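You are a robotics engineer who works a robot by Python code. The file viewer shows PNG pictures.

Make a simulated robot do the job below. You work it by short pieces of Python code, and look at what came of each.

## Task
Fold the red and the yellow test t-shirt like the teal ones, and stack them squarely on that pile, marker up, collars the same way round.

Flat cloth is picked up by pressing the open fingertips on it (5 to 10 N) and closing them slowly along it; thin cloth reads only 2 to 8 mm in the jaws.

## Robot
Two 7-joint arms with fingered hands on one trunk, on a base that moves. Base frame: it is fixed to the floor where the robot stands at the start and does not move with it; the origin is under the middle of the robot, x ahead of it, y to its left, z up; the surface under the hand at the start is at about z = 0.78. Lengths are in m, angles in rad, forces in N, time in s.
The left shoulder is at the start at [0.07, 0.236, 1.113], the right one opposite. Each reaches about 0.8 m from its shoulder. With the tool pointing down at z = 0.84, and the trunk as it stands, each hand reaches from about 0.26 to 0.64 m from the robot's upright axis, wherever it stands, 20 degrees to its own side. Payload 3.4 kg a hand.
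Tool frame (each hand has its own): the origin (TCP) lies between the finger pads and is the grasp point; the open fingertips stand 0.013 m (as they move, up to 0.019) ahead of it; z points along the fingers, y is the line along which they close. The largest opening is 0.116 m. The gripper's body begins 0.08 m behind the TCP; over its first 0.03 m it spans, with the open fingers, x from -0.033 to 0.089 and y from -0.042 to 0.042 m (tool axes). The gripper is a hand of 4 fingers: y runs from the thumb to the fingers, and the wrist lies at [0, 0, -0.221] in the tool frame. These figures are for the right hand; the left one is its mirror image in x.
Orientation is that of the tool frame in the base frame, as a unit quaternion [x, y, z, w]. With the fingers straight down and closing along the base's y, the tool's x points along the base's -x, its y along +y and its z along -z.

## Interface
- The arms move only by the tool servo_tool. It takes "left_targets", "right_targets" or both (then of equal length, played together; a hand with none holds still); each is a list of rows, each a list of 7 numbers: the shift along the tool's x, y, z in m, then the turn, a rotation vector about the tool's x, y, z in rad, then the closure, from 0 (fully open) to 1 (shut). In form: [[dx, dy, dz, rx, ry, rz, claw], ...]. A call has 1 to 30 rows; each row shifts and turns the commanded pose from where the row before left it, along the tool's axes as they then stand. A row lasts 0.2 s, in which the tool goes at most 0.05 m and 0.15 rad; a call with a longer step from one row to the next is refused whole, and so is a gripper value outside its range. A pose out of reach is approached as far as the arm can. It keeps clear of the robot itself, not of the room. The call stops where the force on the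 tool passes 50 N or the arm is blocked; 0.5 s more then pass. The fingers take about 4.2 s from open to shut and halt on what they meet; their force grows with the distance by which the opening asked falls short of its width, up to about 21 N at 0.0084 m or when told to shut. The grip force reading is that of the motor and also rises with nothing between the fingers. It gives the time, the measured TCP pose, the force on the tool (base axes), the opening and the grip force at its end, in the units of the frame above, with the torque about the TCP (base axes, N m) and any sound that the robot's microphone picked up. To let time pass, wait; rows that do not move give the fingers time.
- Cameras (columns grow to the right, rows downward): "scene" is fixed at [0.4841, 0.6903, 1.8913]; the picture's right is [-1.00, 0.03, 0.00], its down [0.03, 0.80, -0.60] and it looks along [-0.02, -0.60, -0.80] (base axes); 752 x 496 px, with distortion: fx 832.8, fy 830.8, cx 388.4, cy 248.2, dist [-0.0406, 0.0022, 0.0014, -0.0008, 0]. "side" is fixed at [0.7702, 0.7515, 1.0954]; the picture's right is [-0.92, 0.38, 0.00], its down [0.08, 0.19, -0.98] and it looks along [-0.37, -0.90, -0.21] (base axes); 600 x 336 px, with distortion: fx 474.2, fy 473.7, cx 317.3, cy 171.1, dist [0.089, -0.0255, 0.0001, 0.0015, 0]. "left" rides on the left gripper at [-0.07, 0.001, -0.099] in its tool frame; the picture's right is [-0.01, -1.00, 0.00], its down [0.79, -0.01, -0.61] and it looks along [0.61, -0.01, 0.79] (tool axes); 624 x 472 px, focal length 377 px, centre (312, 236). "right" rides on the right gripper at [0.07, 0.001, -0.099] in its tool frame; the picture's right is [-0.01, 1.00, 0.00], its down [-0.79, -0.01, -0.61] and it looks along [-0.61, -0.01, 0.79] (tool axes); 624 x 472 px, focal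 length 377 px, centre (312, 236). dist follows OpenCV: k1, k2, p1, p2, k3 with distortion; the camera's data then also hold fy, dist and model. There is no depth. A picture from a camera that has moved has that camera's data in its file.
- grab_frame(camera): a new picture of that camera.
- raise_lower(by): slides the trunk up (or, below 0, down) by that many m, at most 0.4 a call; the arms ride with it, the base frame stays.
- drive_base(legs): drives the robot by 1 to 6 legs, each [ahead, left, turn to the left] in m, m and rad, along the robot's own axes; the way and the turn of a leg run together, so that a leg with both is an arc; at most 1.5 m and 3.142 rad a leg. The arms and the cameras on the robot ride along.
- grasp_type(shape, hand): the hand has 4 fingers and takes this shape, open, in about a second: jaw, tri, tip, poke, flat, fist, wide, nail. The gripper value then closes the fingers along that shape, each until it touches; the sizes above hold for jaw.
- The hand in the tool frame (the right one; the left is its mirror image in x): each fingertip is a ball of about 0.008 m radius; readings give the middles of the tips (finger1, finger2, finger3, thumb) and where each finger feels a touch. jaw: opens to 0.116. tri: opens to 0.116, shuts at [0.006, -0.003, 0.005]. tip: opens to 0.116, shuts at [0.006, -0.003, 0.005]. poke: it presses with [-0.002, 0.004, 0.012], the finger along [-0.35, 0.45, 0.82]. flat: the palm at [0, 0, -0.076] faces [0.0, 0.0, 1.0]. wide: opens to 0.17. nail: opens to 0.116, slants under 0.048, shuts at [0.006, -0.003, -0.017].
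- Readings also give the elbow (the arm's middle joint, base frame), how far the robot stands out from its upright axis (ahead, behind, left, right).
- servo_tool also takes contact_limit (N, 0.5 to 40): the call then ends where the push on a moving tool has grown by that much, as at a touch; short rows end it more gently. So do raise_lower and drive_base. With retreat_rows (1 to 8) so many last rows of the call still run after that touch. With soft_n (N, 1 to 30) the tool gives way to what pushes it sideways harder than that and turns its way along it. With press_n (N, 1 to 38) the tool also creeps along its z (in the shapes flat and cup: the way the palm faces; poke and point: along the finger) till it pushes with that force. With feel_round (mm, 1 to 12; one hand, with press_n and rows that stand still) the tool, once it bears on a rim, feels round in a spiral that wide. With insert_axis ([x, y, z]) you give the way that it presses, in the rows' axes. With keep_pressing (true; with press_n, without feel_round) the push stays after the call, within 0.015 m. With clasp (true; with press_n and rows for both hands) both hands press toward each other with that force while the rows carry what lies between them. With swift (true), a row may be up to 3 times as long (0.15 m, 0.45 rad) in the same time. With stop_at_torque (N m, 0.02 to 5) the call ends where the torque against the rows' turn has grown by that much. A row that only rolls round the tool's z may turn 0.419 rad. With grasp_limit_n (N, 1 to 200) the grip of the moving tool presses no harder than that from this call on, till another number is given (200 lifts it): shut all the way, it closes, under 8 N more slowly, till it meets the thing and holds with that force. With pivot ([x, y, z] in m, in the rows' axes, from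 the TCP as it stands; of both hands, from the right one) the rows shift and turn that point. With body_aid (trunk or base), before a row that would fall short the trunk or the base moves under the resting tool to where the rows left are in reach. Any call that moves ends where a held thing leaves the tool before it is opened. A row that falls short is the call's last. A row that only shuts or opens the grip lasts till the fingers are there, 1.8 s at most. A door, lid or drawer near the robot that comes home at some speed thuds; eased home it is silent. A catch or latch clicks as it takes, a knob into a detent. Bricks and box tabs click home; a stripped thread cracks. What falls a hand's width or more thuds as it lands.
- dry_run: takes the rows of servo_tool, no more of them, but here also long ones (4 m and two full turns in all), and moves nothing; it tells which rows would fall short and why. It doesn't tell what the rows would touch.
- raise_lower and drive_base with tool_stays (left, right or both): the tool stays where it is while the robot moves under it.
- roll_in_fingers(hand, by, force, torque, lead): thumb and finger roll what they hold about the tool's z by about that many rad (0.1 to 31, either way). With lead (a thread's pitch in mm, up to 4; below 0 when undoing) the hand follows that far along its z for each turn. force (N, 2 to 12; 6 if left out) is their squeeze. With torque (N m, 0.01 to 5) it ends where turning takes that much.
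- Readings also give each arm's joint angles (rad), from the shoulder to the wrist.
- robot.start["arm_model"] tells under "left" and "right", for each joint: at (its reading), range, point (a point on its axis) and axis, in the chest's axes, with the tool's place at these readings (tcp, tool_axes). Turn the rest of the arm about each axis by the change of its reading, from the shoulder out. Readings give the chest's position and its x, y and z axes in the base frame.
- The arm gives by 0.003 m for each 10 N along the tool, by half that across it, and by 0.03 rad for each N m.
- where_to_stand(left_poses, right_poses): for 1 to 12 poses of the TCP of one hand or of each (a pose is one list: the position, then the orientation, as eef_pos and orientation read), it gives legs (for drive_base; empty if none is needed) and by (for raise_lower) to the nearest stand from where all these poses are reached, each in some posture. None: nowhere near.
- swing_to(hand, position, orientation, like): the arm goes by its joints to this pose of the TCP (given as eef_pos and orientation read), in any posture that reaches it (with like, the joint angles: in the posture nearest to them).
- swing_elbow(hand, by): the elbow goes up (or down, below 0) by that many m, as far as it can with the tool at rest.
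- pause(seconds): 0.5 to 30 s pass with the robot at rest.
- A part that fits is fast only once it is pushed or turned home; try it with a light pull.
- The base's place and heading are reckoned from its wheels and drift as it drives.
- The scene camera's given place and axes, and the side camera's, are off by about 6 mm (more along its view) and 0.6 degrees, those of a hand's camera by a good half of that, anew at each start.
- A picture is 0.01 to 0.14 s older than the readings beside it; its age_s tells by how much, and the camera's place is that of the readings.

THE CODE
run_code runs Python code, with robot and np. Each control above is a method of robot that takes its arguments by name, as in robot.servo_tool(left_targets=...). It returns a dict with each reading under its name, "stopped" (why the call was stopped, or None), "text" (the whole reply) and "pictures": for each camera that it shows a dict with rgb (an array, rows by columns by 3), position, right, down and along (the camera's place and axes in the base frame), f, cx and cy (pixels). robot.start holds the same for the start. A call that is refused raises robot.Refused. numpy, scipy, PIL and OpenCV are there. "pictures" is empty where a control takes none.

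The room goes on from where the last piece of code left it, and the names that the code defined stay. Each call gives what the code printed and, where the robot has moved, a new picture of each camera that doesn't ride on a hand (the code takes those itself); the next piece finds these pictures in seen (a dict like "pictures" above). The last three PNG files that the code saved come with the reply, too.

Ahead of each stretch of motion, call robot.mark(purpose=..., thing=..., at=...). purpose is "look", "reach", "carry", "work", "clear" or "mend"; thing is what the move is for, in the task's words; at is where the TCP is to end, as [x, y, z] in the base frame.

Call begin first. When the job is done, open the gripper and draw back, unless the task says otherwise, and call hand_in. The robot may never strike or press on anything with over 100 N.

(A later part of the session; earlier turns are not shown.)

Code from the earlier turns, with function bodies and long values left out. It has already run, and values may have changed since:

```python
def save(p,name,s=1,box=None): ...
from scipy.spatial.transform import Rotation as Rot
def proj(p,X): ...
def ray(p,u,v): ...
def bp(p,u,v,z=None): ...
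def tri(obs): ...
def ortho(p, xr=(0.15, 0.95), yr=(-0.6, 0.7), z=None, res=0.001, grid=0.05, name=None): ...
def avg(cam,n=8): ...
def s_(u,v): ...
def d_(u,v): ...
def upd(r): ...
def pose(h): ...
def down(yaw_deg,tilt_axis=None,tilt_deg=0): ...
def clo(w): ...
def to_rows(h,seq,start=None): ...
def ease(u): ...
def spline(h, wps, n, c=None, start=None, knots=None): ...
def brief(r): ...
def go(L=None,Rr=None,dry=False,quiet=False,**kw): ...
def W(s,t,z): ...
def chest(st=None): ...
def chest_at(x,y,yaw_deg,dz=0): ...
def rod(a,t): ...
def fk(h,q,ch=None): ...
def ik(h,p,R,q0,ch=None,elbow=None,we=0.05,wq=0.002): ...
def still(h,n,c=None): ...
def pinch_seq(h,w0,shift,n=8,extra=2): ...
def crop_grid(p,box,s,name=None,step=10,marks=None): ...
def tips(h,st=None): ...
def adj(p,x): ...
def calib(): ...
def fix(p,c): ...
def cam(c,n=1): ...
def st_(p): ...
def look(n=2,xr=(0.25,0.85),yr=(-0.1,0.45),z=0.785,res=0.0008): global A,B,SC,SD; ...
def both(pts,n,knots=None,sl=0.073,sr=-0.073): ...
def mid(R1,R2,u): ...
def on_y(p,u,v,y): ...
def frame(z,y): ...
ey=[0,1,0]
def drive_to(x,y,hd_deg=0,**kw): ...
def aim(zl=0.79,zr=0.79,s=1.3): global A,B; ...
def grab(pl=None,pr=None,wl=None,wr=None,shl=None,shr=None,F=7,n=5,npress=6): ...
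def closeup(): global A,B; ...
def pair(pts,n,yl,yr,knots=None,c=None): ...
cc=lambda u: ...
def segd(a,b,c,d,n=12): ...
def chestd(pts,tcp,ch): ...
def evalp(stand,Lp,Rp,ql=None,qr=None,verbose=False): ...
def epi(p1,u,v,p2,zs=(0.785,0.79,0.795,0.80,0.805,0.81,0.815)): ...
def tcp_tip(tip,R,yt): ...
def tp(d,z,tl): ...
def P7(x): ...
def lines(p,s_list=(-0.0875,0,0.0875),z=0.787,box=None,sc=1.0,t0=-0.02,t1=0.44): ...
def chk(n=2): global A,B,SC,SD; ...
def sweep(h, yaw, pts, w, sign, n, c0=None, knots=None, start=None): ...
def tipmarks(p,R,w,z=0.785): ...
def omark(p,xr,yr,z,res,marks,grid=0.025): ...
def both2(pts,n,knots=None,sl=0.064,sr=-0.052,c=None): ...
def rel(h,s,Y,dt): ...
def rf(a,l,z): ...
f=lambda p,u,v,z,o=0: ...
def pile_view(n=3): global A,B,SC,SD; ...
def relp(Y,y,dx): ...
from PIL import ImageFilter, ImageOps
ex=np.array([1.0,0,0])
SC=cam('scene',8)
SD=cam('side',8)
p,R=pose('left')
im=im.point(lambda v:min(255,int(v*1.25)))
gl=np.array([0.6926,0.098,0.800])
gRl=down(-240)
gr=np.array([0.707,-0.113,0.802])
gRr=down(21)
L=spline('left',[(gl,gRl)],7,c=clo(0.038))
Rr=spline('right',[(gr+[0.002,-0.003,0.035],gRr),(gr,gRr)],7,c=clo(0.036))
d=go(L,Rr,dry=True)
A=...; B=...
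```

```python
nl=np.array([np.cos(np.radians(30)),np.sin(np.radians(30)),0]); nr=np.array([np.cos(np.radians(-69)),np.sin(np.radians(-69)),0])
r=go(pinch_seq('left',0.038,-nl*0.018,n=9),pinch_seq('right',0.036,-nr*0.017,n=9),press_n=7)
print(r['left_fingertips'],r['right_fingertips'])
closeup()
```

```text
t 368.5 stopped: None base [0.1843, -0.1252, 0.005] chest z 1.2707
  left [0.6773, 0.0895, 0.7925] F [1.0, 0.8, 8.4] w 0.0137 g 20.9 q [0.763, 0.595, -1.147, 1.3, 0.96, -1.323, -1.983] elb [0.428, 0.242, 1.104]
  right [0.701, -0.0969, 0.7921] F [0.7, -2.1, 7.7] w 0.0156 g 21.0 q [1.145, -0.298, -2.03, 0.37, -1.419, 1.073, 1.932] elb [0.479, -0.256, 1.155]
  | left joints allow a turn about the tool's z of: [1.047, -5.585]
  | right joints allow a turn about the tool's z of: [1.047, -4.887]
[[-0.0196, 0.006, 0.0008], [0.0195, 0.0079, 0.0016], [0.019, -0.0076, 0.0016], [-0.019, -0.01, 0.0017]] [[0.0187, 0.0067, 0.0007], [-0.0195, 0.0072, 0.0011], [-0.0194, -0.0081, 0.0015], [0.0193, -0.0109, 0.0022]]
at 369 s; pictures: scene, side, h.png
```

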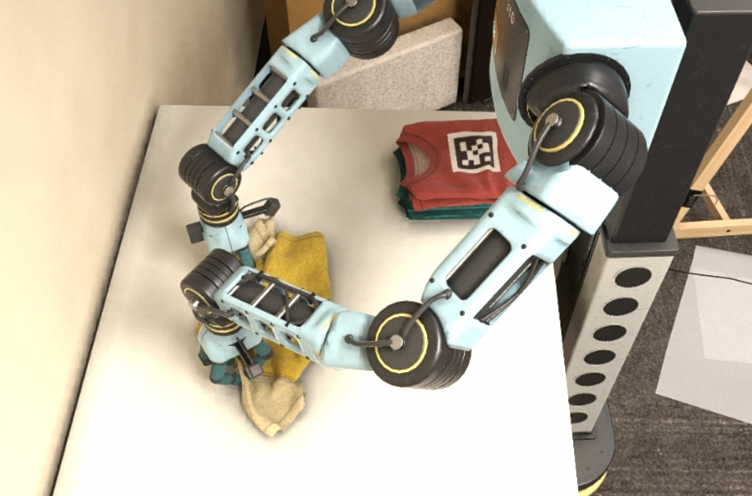

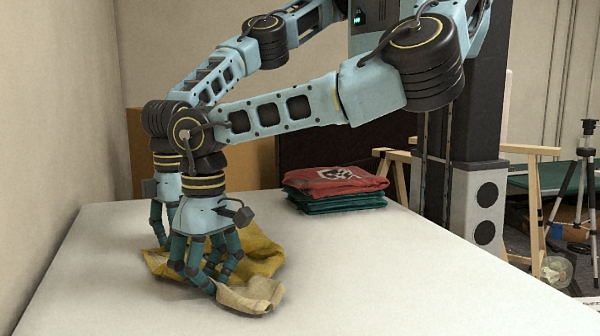

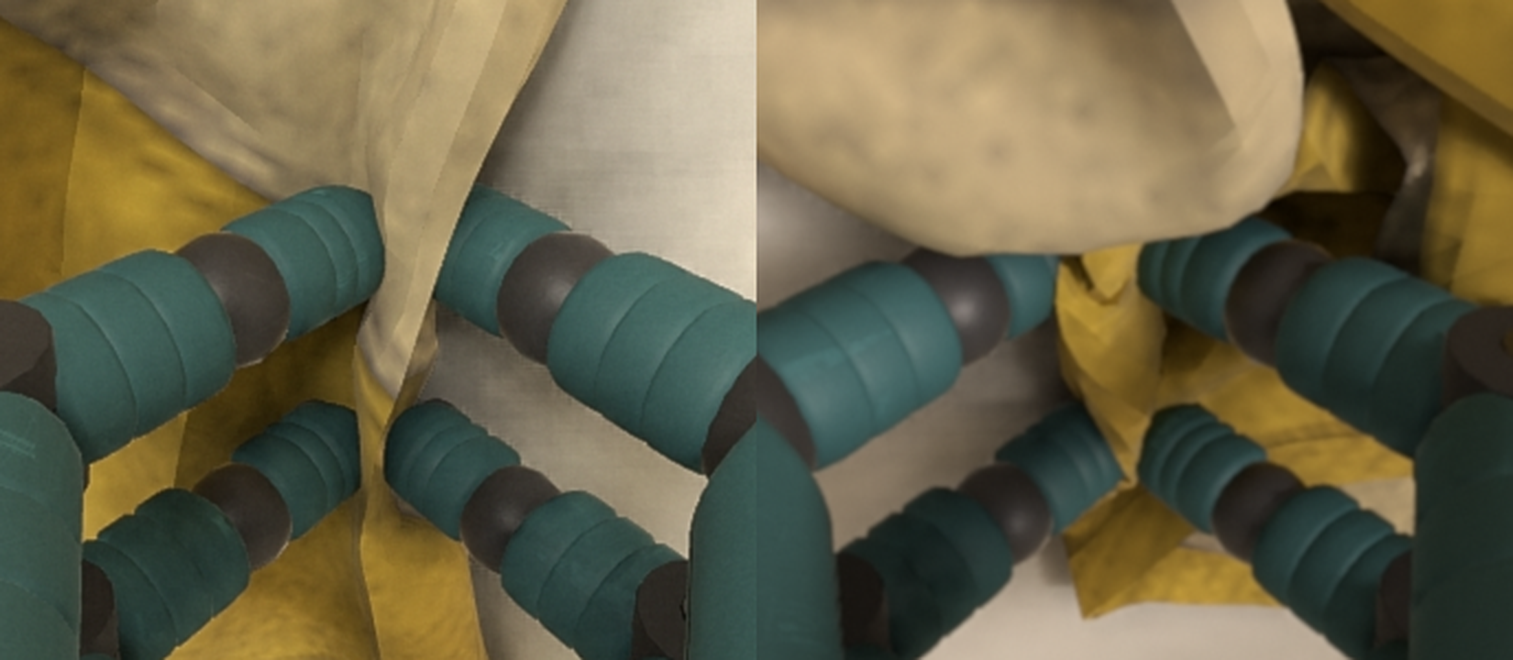

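```python
def hR(Y,p,phi,sg,roll=12):
    n=np.array([np.cos(np.radians(phi)),0,np.sin(np.radians(phi))])
    return Rot.from_rotvec(n*np.radians(-sg*roll))*down(Y,ey,-p)
robot.mark(purpose="work",thing="yellow t-shirt, lift by the shoulders and let it fall open",at=[0.765,0.0,1.25])
hw=0.112
L=spline('left',[(np.array([0.69,0.10,0.90]),down(-252,ey,-6)),(np.array([0.725,hw,1.07]),hR(-268,30,0,1,8)),(np.array([0.765,hw,1.25]),hR(-270,58,0,1))],19)
Rr=spline('right',[(np.array([0.70,-0.10,0.90]),down(48,ey,-6)),(np.array([0.725,-hw,1.07]),hR(80,30,0,-1,8)),(np.array([0.765,-hw,1.25]),hR(90,58,0,-1))],19,knots=[0,0.28,0.64,1])
L=spline('left',[(np.array([0.69,0.10,0.90]),down(-252,ey,-6)),(np.array([0.725,hw,1.07]),hR(-268,30,0,1,8)),(np.array([0.765,hw,1.25]),hR(-270,58,0,1))],19,knots=[0,0.28,0.64,1])
d=go(L,Rr,dry=True)
```

```text
left_targets n 19 max step 0.042 0.116
right_targets n 19 max step 0.042 0.157
every row is in reach
left fingertips at the last pose, as now bent (base frame): [[0.764, 0.126, 1.238], [0.764, 0.088, 1.243], [0.772, 0.091, 1.256], [0.773, 0.128, 1.251]]
right fingertips at the last pose, as now bent (base frame): [[0.763, -0.13, 1.237], [0.763, -0.092, 1.245], [0.772, -0.095, 1.257], [0.774, -0.133, 1.251]]
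at 369 s; pictures: scene, side
```

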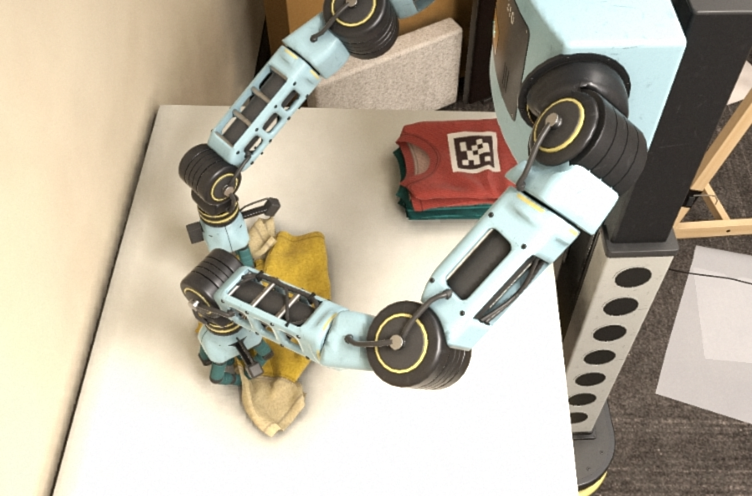

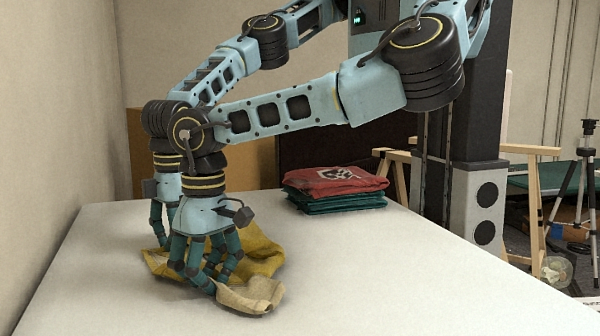

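```python
hw=0.110; kn=[0,0.29,0.65,1]
L=spline('left',[(np.array([0.69,0.098,0.90]),down(-252,ey,-6)),(np.array([0.725,hw,1.07]),hR(-268,30,0,1,8)),(np.array([0.765,hw,1.25]),hR(-270,58,0,1))],21,knots=kn)
Rr=spline('right',[(np.array([0.70,-0.10,0.90]),down(48,ey,-6)),(np.array([0.725,-hw,1.07]),hR(80,30,0,-1,8)),(np.array([0.765,-hw,1.25]),hR(90,58,0,-1))],21,knots=kn)
r=go(L,Rr)
A=cam('left',1);B=cam('right',1);SD=cam('side',2);SC=cam('scene',1)
save(np.hstack([A['rgb'],B['rgb']]),'h.png',1.3)
save(SD,'c.png',4,box=(20,0,300,290))
```

```text
t 373.3 stopped: None base [0.1843, -0.1252, 0.005] chest z 1.272
  left [0.7672, 0.1062, 1.2478] F [1.2, -1.7, 0.7] w 0.0113 g 21.0 q [1.134, 1.038, -0.757, 2.101, 0.871, -1.309, -2.143] elb [0.402, 0.337, 1.225]
  right [0.7657, -0.1099, 1.2472] F [2.9, 3.4, 1.0] w 0.0129 g 20.5 q [2.251, 0.291, -1.977, 1.806, -2.051, 1.075, 1.862] elb [0.47, -0.415, 1.433]
  | left joints allow a turn about the tool's z of: [0.873, -5.585]
  | right joints allow a turn about the tool's z of: [1.745, -5.061]
at 374 s; pictures: scene, side, h.png, c.png
```

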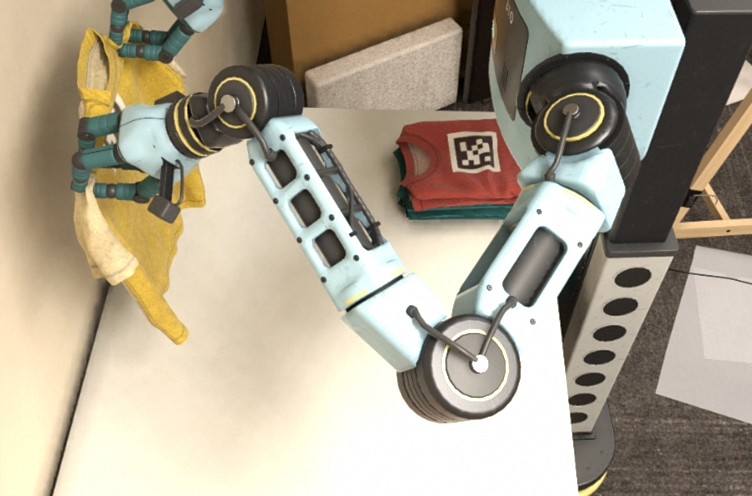

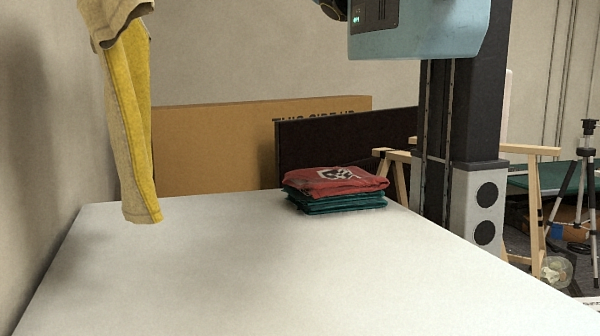

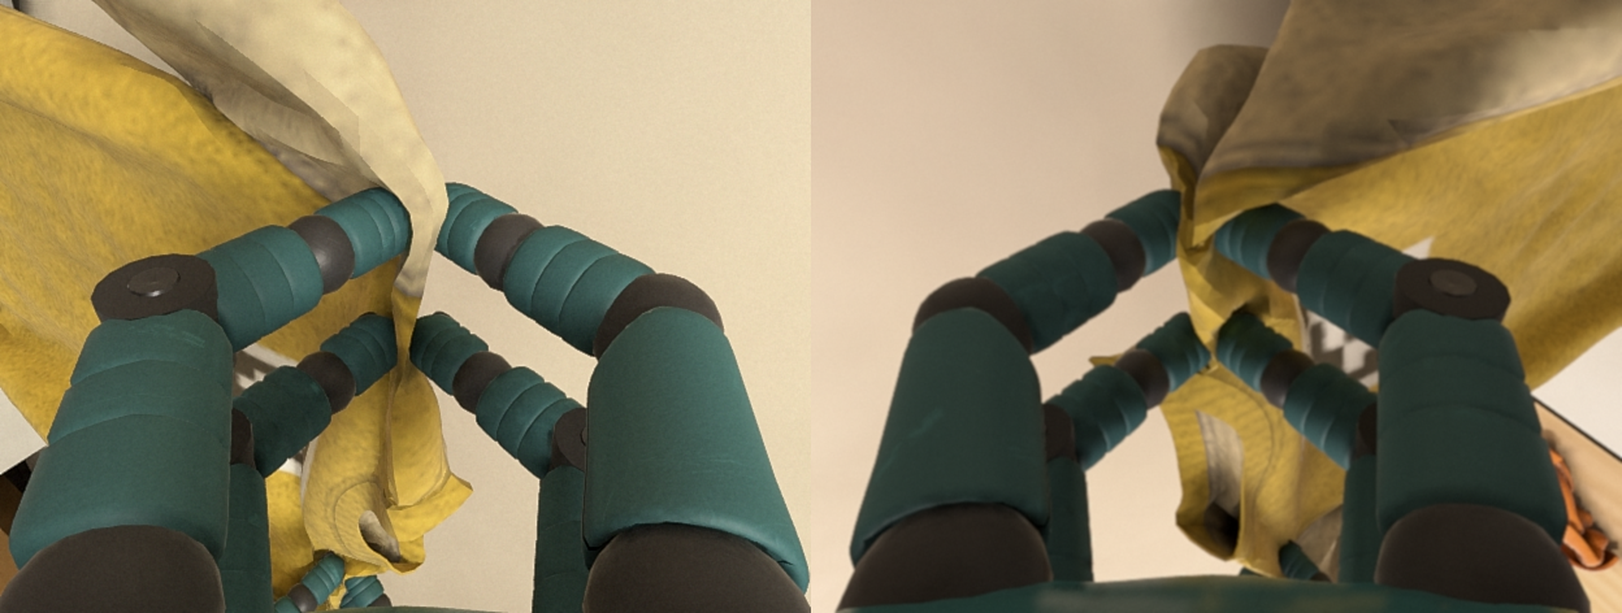

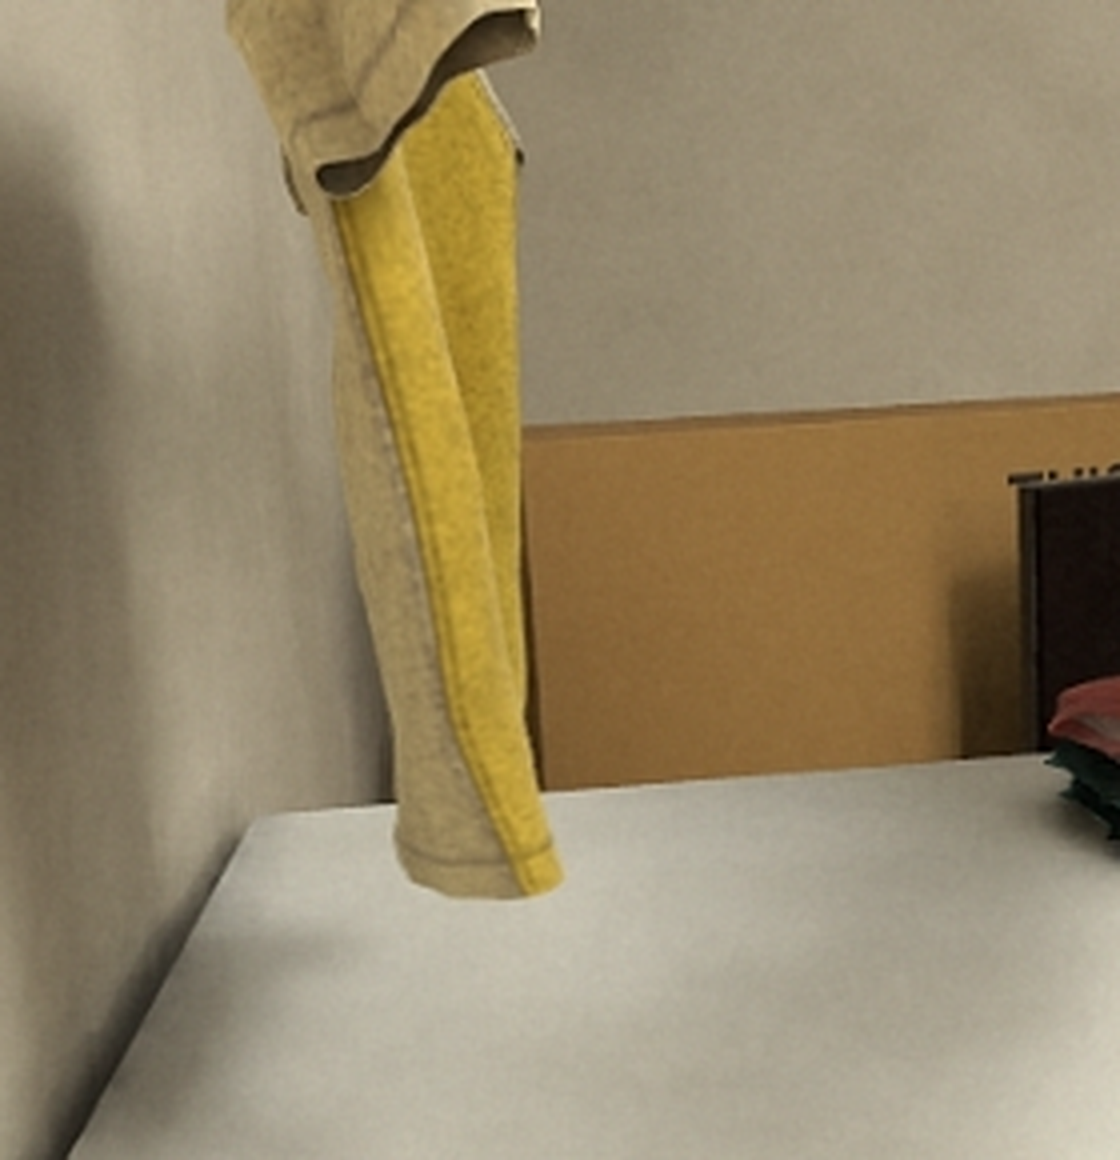

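```python
import inspect
SC=cam('scene',2);SD=cam('side',2)
save(SC,'a.png',1.5); save(SD,'b.png',2)
```

```text
at 375 s; pictures: a.png, b.png
```

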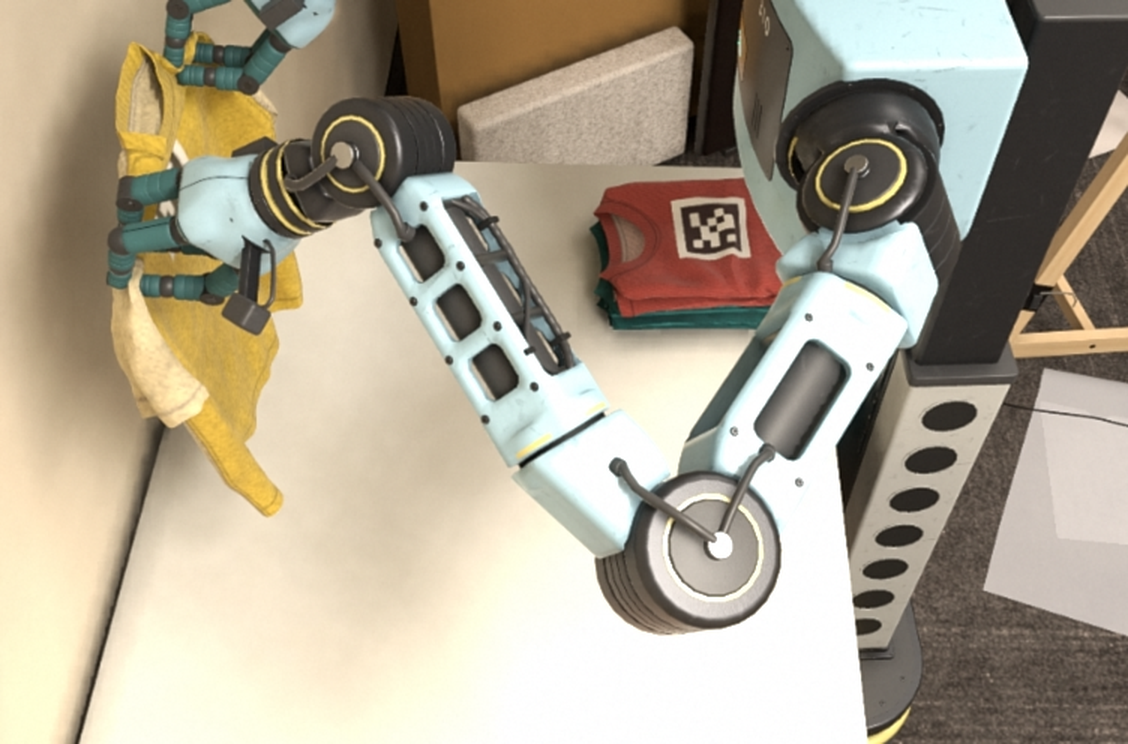

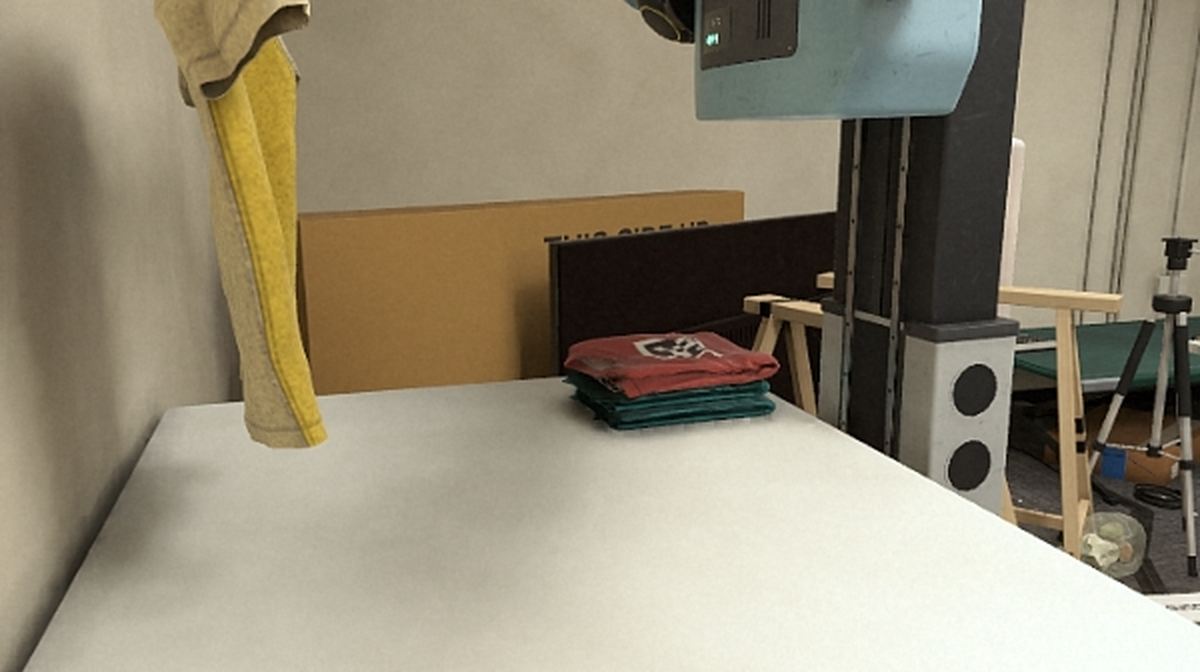

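```python
robot.mark(purpose="carry",thing="yellow test t-shirt",at=[0.57,0.13,1.248])
r=drive_to(-0.01,0.005,0)
pl,_=pose('left');pr,_=pose('right'); yc=0.13; hw=0.110
path=[(0.70,1.255,60,0),(0.755,1.235,60,0),(0.745,1.19,55,5),(0.665,1.115,42,25),(0.53,0.995,28,50),(0.40,0.885,22,72),(0.305,0.813,22,88)]
def mk(path,n,knots=None,start=(None,None)):
    L=spline('left',[(np.array([x,yc+hw,z]),hR(-270,p,ph,1)) for x,z,p,ph in path],n,knots=knots,start=start[0])
    Rr=spline('right',[(np.array([x,yc-hw,z]),hR(90,p,ph,-1)) for x,z,p,ph in path],n,knots=knots,start=start[1])
    return L,Rr
L,Rr=mk(path,30); go(L,Rr,dry=True)
SC=cam('scene',1);SD=cam('side',1);A=cam('left',1);B=cam('right',1)
save(SC,'a.png',1.5); save(SD,'b.png',2); save(np.hstack([A['rgb'],B['rgb']]),'h.png',1.3)
```

```text
t 377.6 stopped: None base [-0.009, 0.0051, -0.003] chest z 1.2719
  left [0.575, 0.2349, 1.2471] F [1.0, -2.0, 1.5] w 0.0113 g 20.5 q [1.133, 1.038, -0.757, 2.101, 0.871, -1.307, -2.142] elb [0.209, 0.465, 1.225]
  right [0.5738, 0.0185, 1.2472] F [2.9, 3.6, 1.8] w 0.0129 g 21.2 q [2.251, 0.291, -1.977, 1.806, -2.051, 1.075, 1.861] elb [0.277, -0.286, 1.433]
left_targets n 30 max step 0.044 0.092
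right_targets n 30 max step 0.044 0.092
every row is in reach
left fingertips at the last pose, as now bent (base frame): [[0.305, 0.259, 0.81], [0.294, 0.223, 0.808], [0.309, 0.22, 0.814], [0.319, 0.256, 0.813]]
right fingertips at the last pose, as now bent (base frame): [[0.304, 0.001, 0.809], [0.296, 0.038, 0.808], [0.31, 0.041, 0.814], [0.32, 0.004, 0.814]]
at 378 s; pictures: scene, side, a.png, b.png, h.png
```

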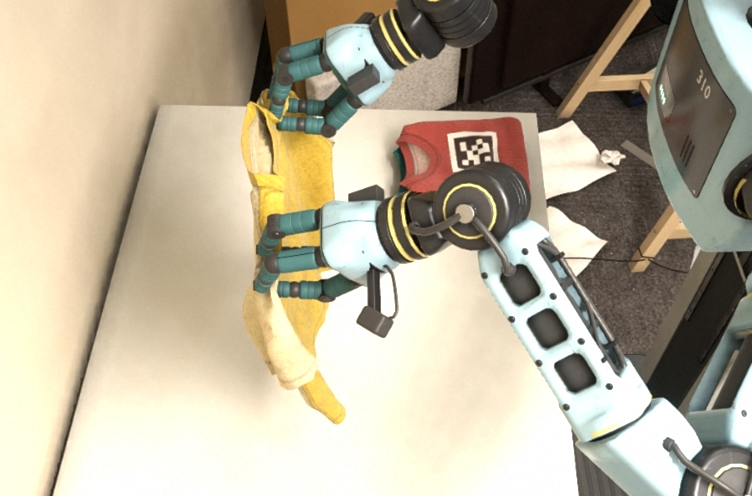

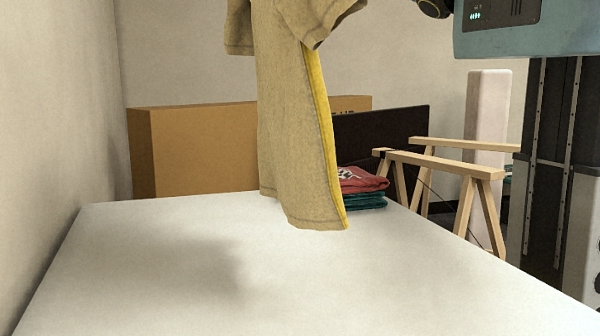

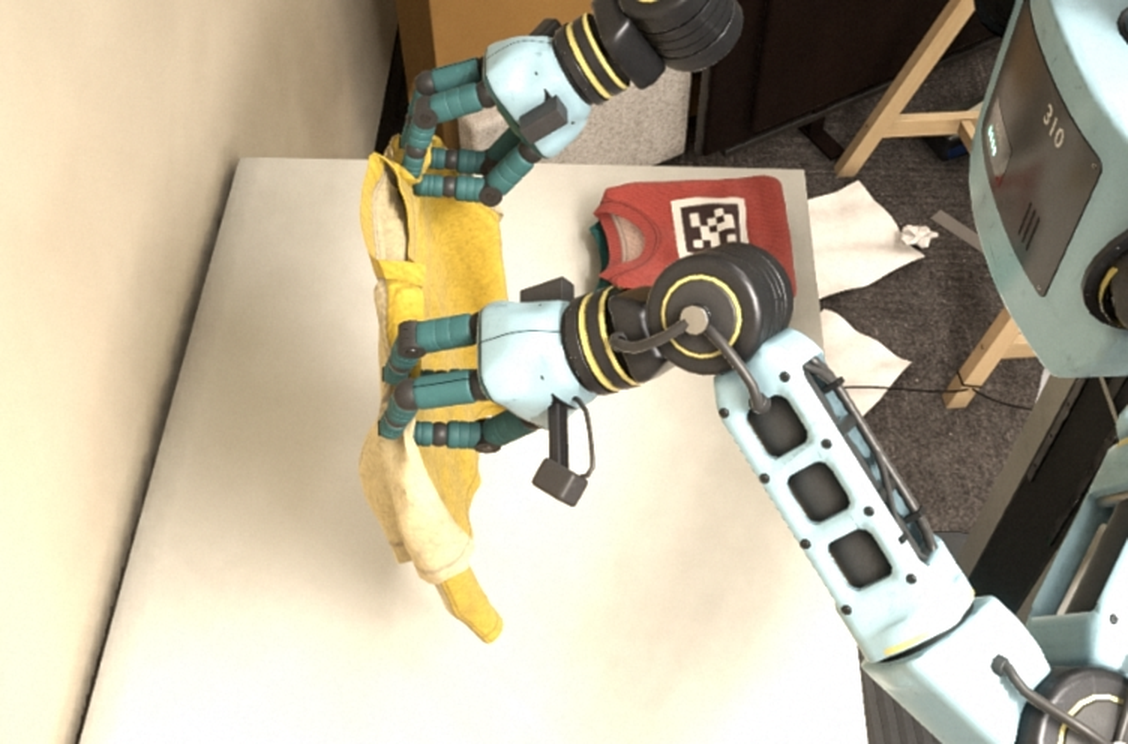

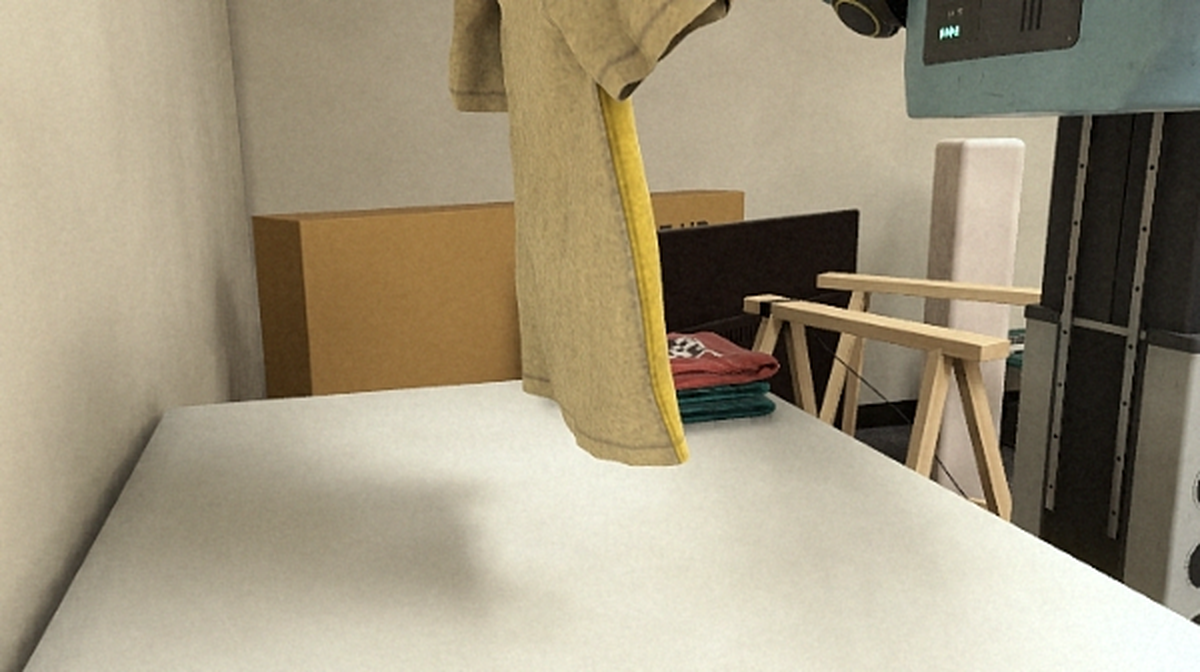

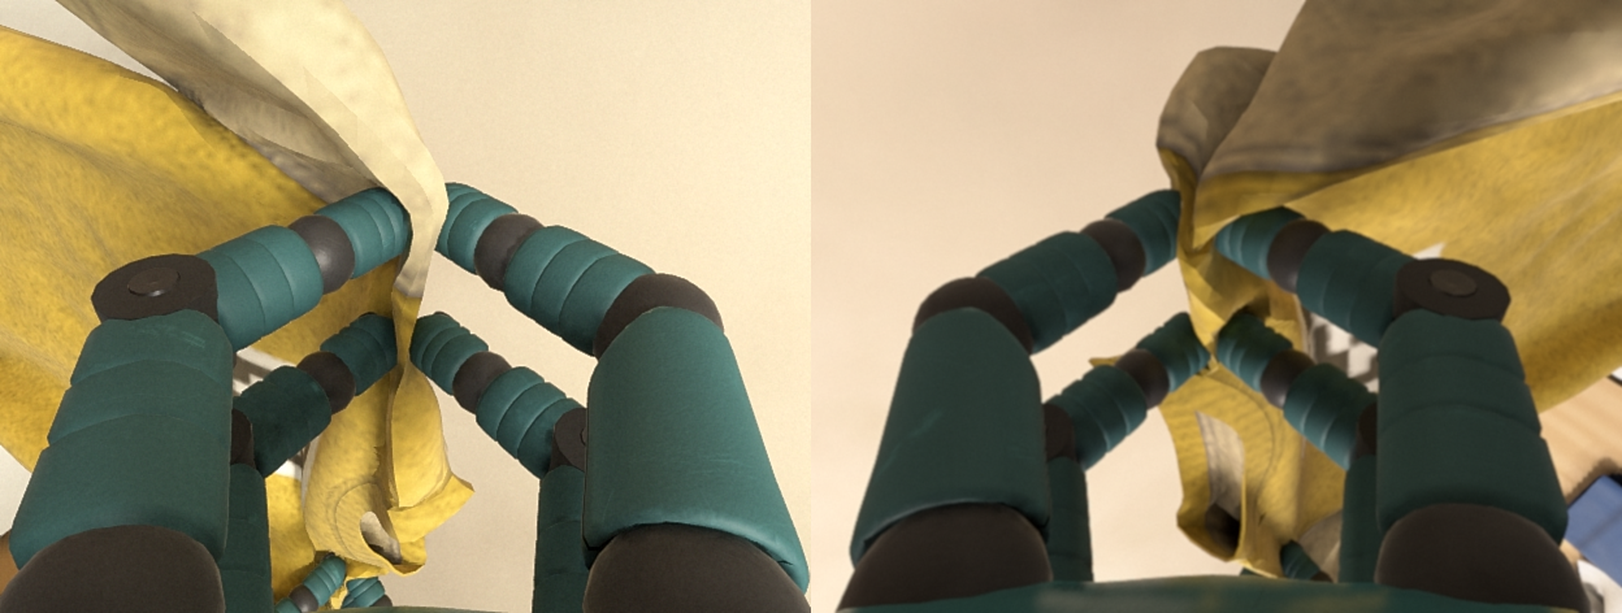

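```python
yc=0.14
path=[(0.69,1.247,60,0),(0.755,1.225,59,0),(0.745,1.18,54,6),(0.665,1.11,42,25)]
robot.mark(purpose="carry",thing="yellow test t-shirt",at=[0.305,0.14,0.813])
L,Rr=mk(path,18); r=go(L,Rr)
SC=cam('scene',1);SD=cam('side',1)
save(SC,'a.png',1.5); save(SD,'b.png',2)
```

```text
t 382.1 stopped: None base [-0.0091, 0.0051, -0.003] chest z 1.2715
  left [0.6651, 0.2501, 1.1105] F [1.2, -2.0, 1.8] w 0.0113 g 21.3 q [1.093, 0.806, -0.88, 1.52, 1.026, -1.127, -2.601] elb [0.25, 0.422, 1.194]
  right [0.6647, 0.0307, 1.1103] F [3.4, 3.5, 1.5] w 0.0125 g 21.0 q [1.859, 0.147, -2.0, 1.244, -1.838, 0.801, 1.325] elb [0.327, -0.246, 1.338]
  | left joints allow a turn about the tool's z of: [0.349, -6.283]
  | right joints allow a turn about the tool's z of: [1.745, -4.189]
at 382 s; pictures: scene, side, a.png, b.png
```

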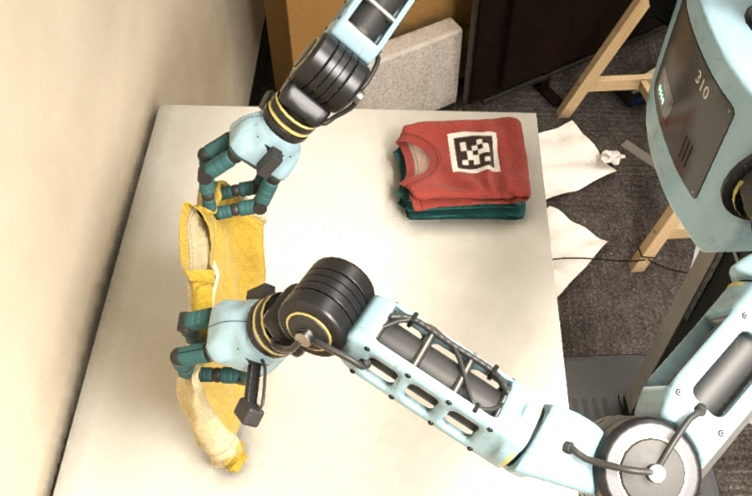

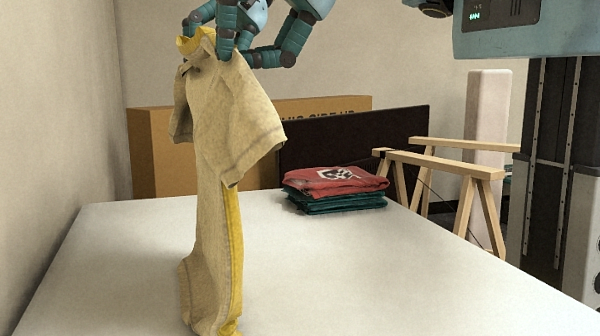

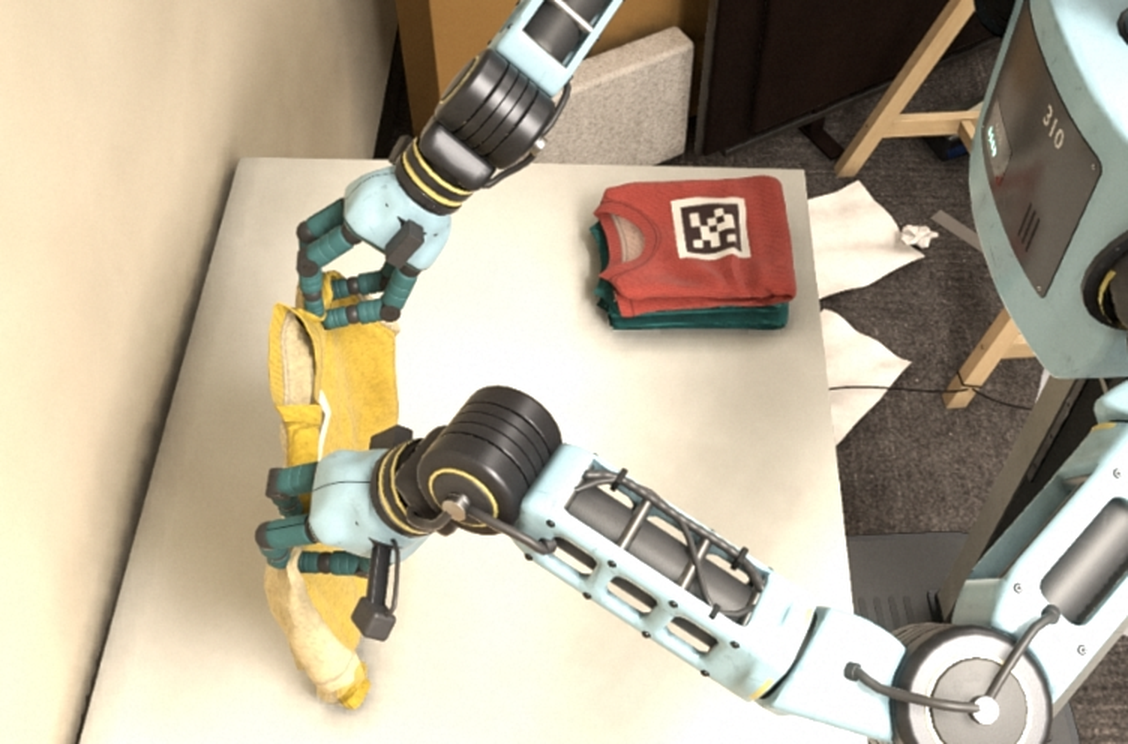

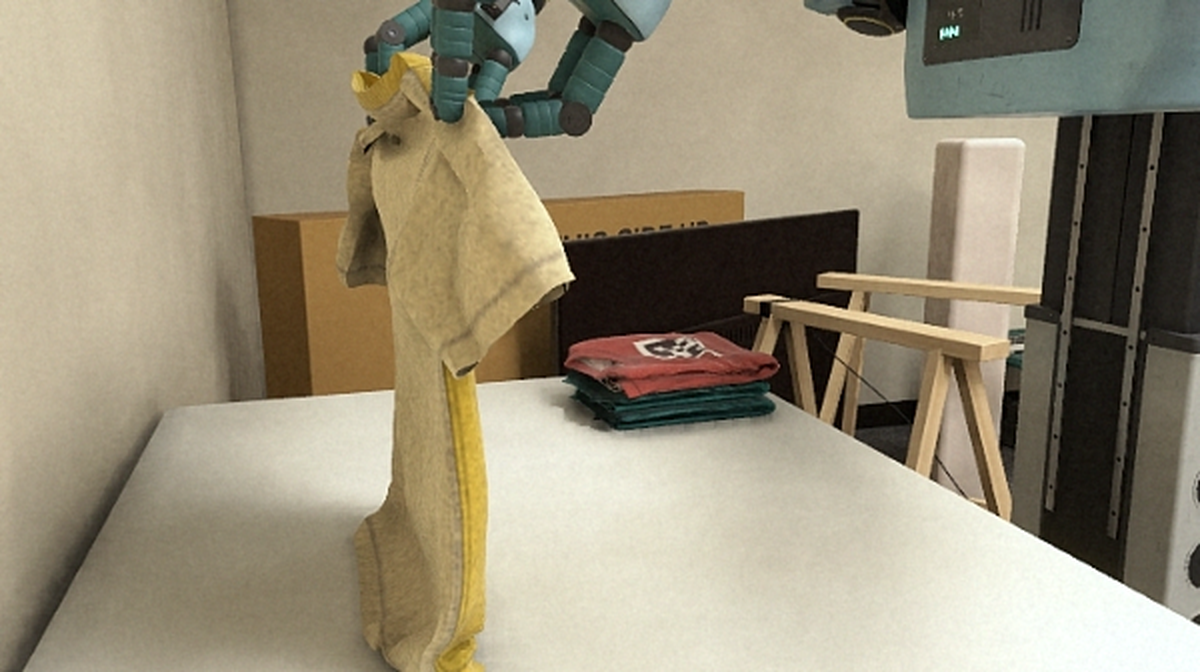

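```python
A=cam('left',1);B=cam('right',1)
save(np.hstack([A['rgb'],B['rgb']]),'h.png',1.3)
save(SD,'b.png',5,box=(150,230,290,336))
save(SC,'a.png',5,box=(150,330,310,496))
for uv in [(180,268),(183,320),(200,334)]: print(bp(SD,uv,0.785) if True else 0)
```

```text
Traceback (most recent call last):
  File "code158", line 6, in <module>
    for uv in [(180,268),(183,320),(200,334)]: print(bp(SD,uv,0.785) if True else 0)
                                                     ~~^^^^^^^^^^^^^
  File "code2", line 24, in bp
    d=ray(p,u,v); t=(z-p['position'][2])/d[2]
  File "code2", line 19, in ray
    x,y=cv2.undistortPoints(np.array([[[u,v]]],float),K,D)[0,0]
                            ~~~~~~~~^^^^^^^^^^^^^^^^^
ValueError: setting an array element with a sequence. The requested array has an inhomogeneous shape after 3 dimensions. The detected shape was (1, 1, 2) + inhomogeneous part.
at 384 s; pictures: h.png, b.png, a.png
```

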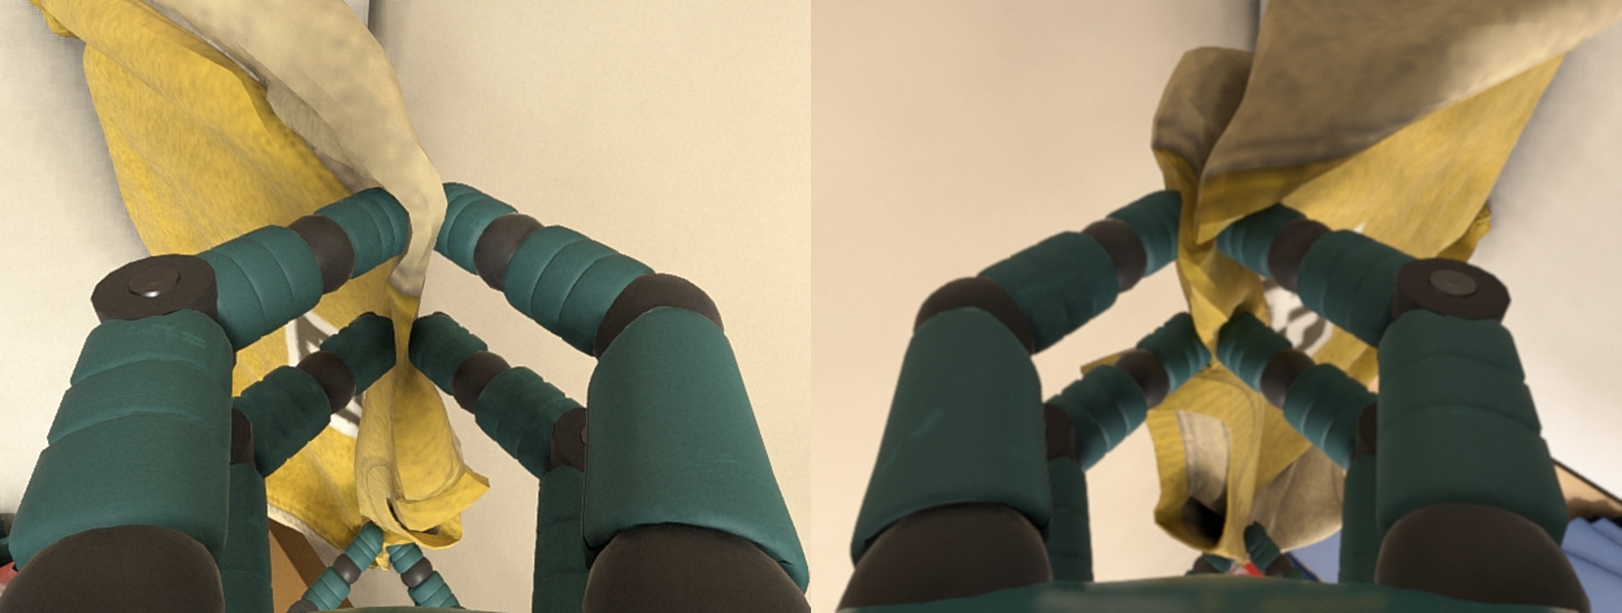

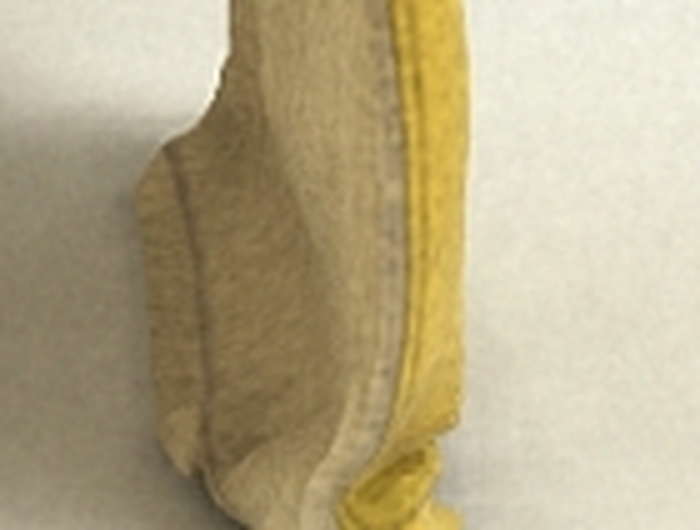

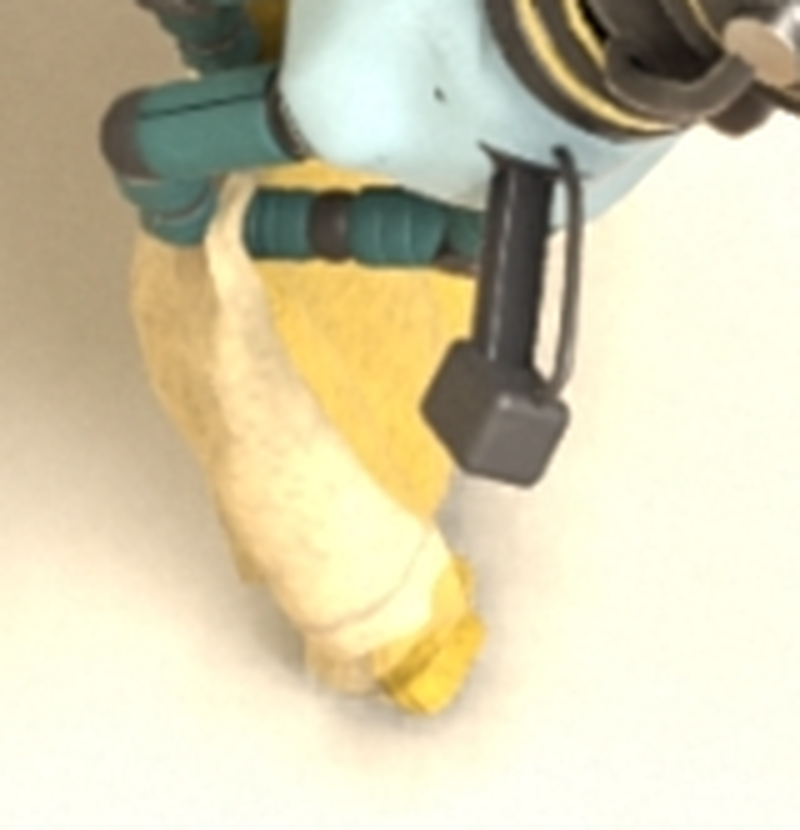

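```python
path=[(0.595,1.09,38,32),(0.51,1.015,29,50),(0.44,0.94,24,64)]
L,Rr=mk(path,11); r=go(L,Rr)
SC=cam('scene',1);SD=cam('side',1)
save(SC,'a.png',2.5,box=(100,150,500,496)); save(SD,'b.png',3,box=(150,100,500,336))
```

```text
t 386.3 stopped: None base [-0.0091, 0.0051, -0.003] chest z 1.2722
  left [0.44, 0.2505, 0.9395] F [-0.1, -3.3, 0.7] w 0.0113 g 20.0 q [0.63, 1.265, -1.012, 2.171, 0.929, -1.037, -2.372] elb [0.133, 0.493, 1.196]
  right [0.4392, 0.0285, 0.9411] F [1.8, 3.6, 0.9] w 0.0125 g 21.1 q [1.758, 0.206, -2.159, 1.876, -2.077, 0.906, 1.751] elb [0.332, -0.265, 1.308]
  | left joints allow a turn about the tool's z of: [0.698, -6.283]
  | right joints allow a turn about the tool's z of: [2.094, -5.061]
at 386 s; pictures: scene, side, a.png, b.png
```

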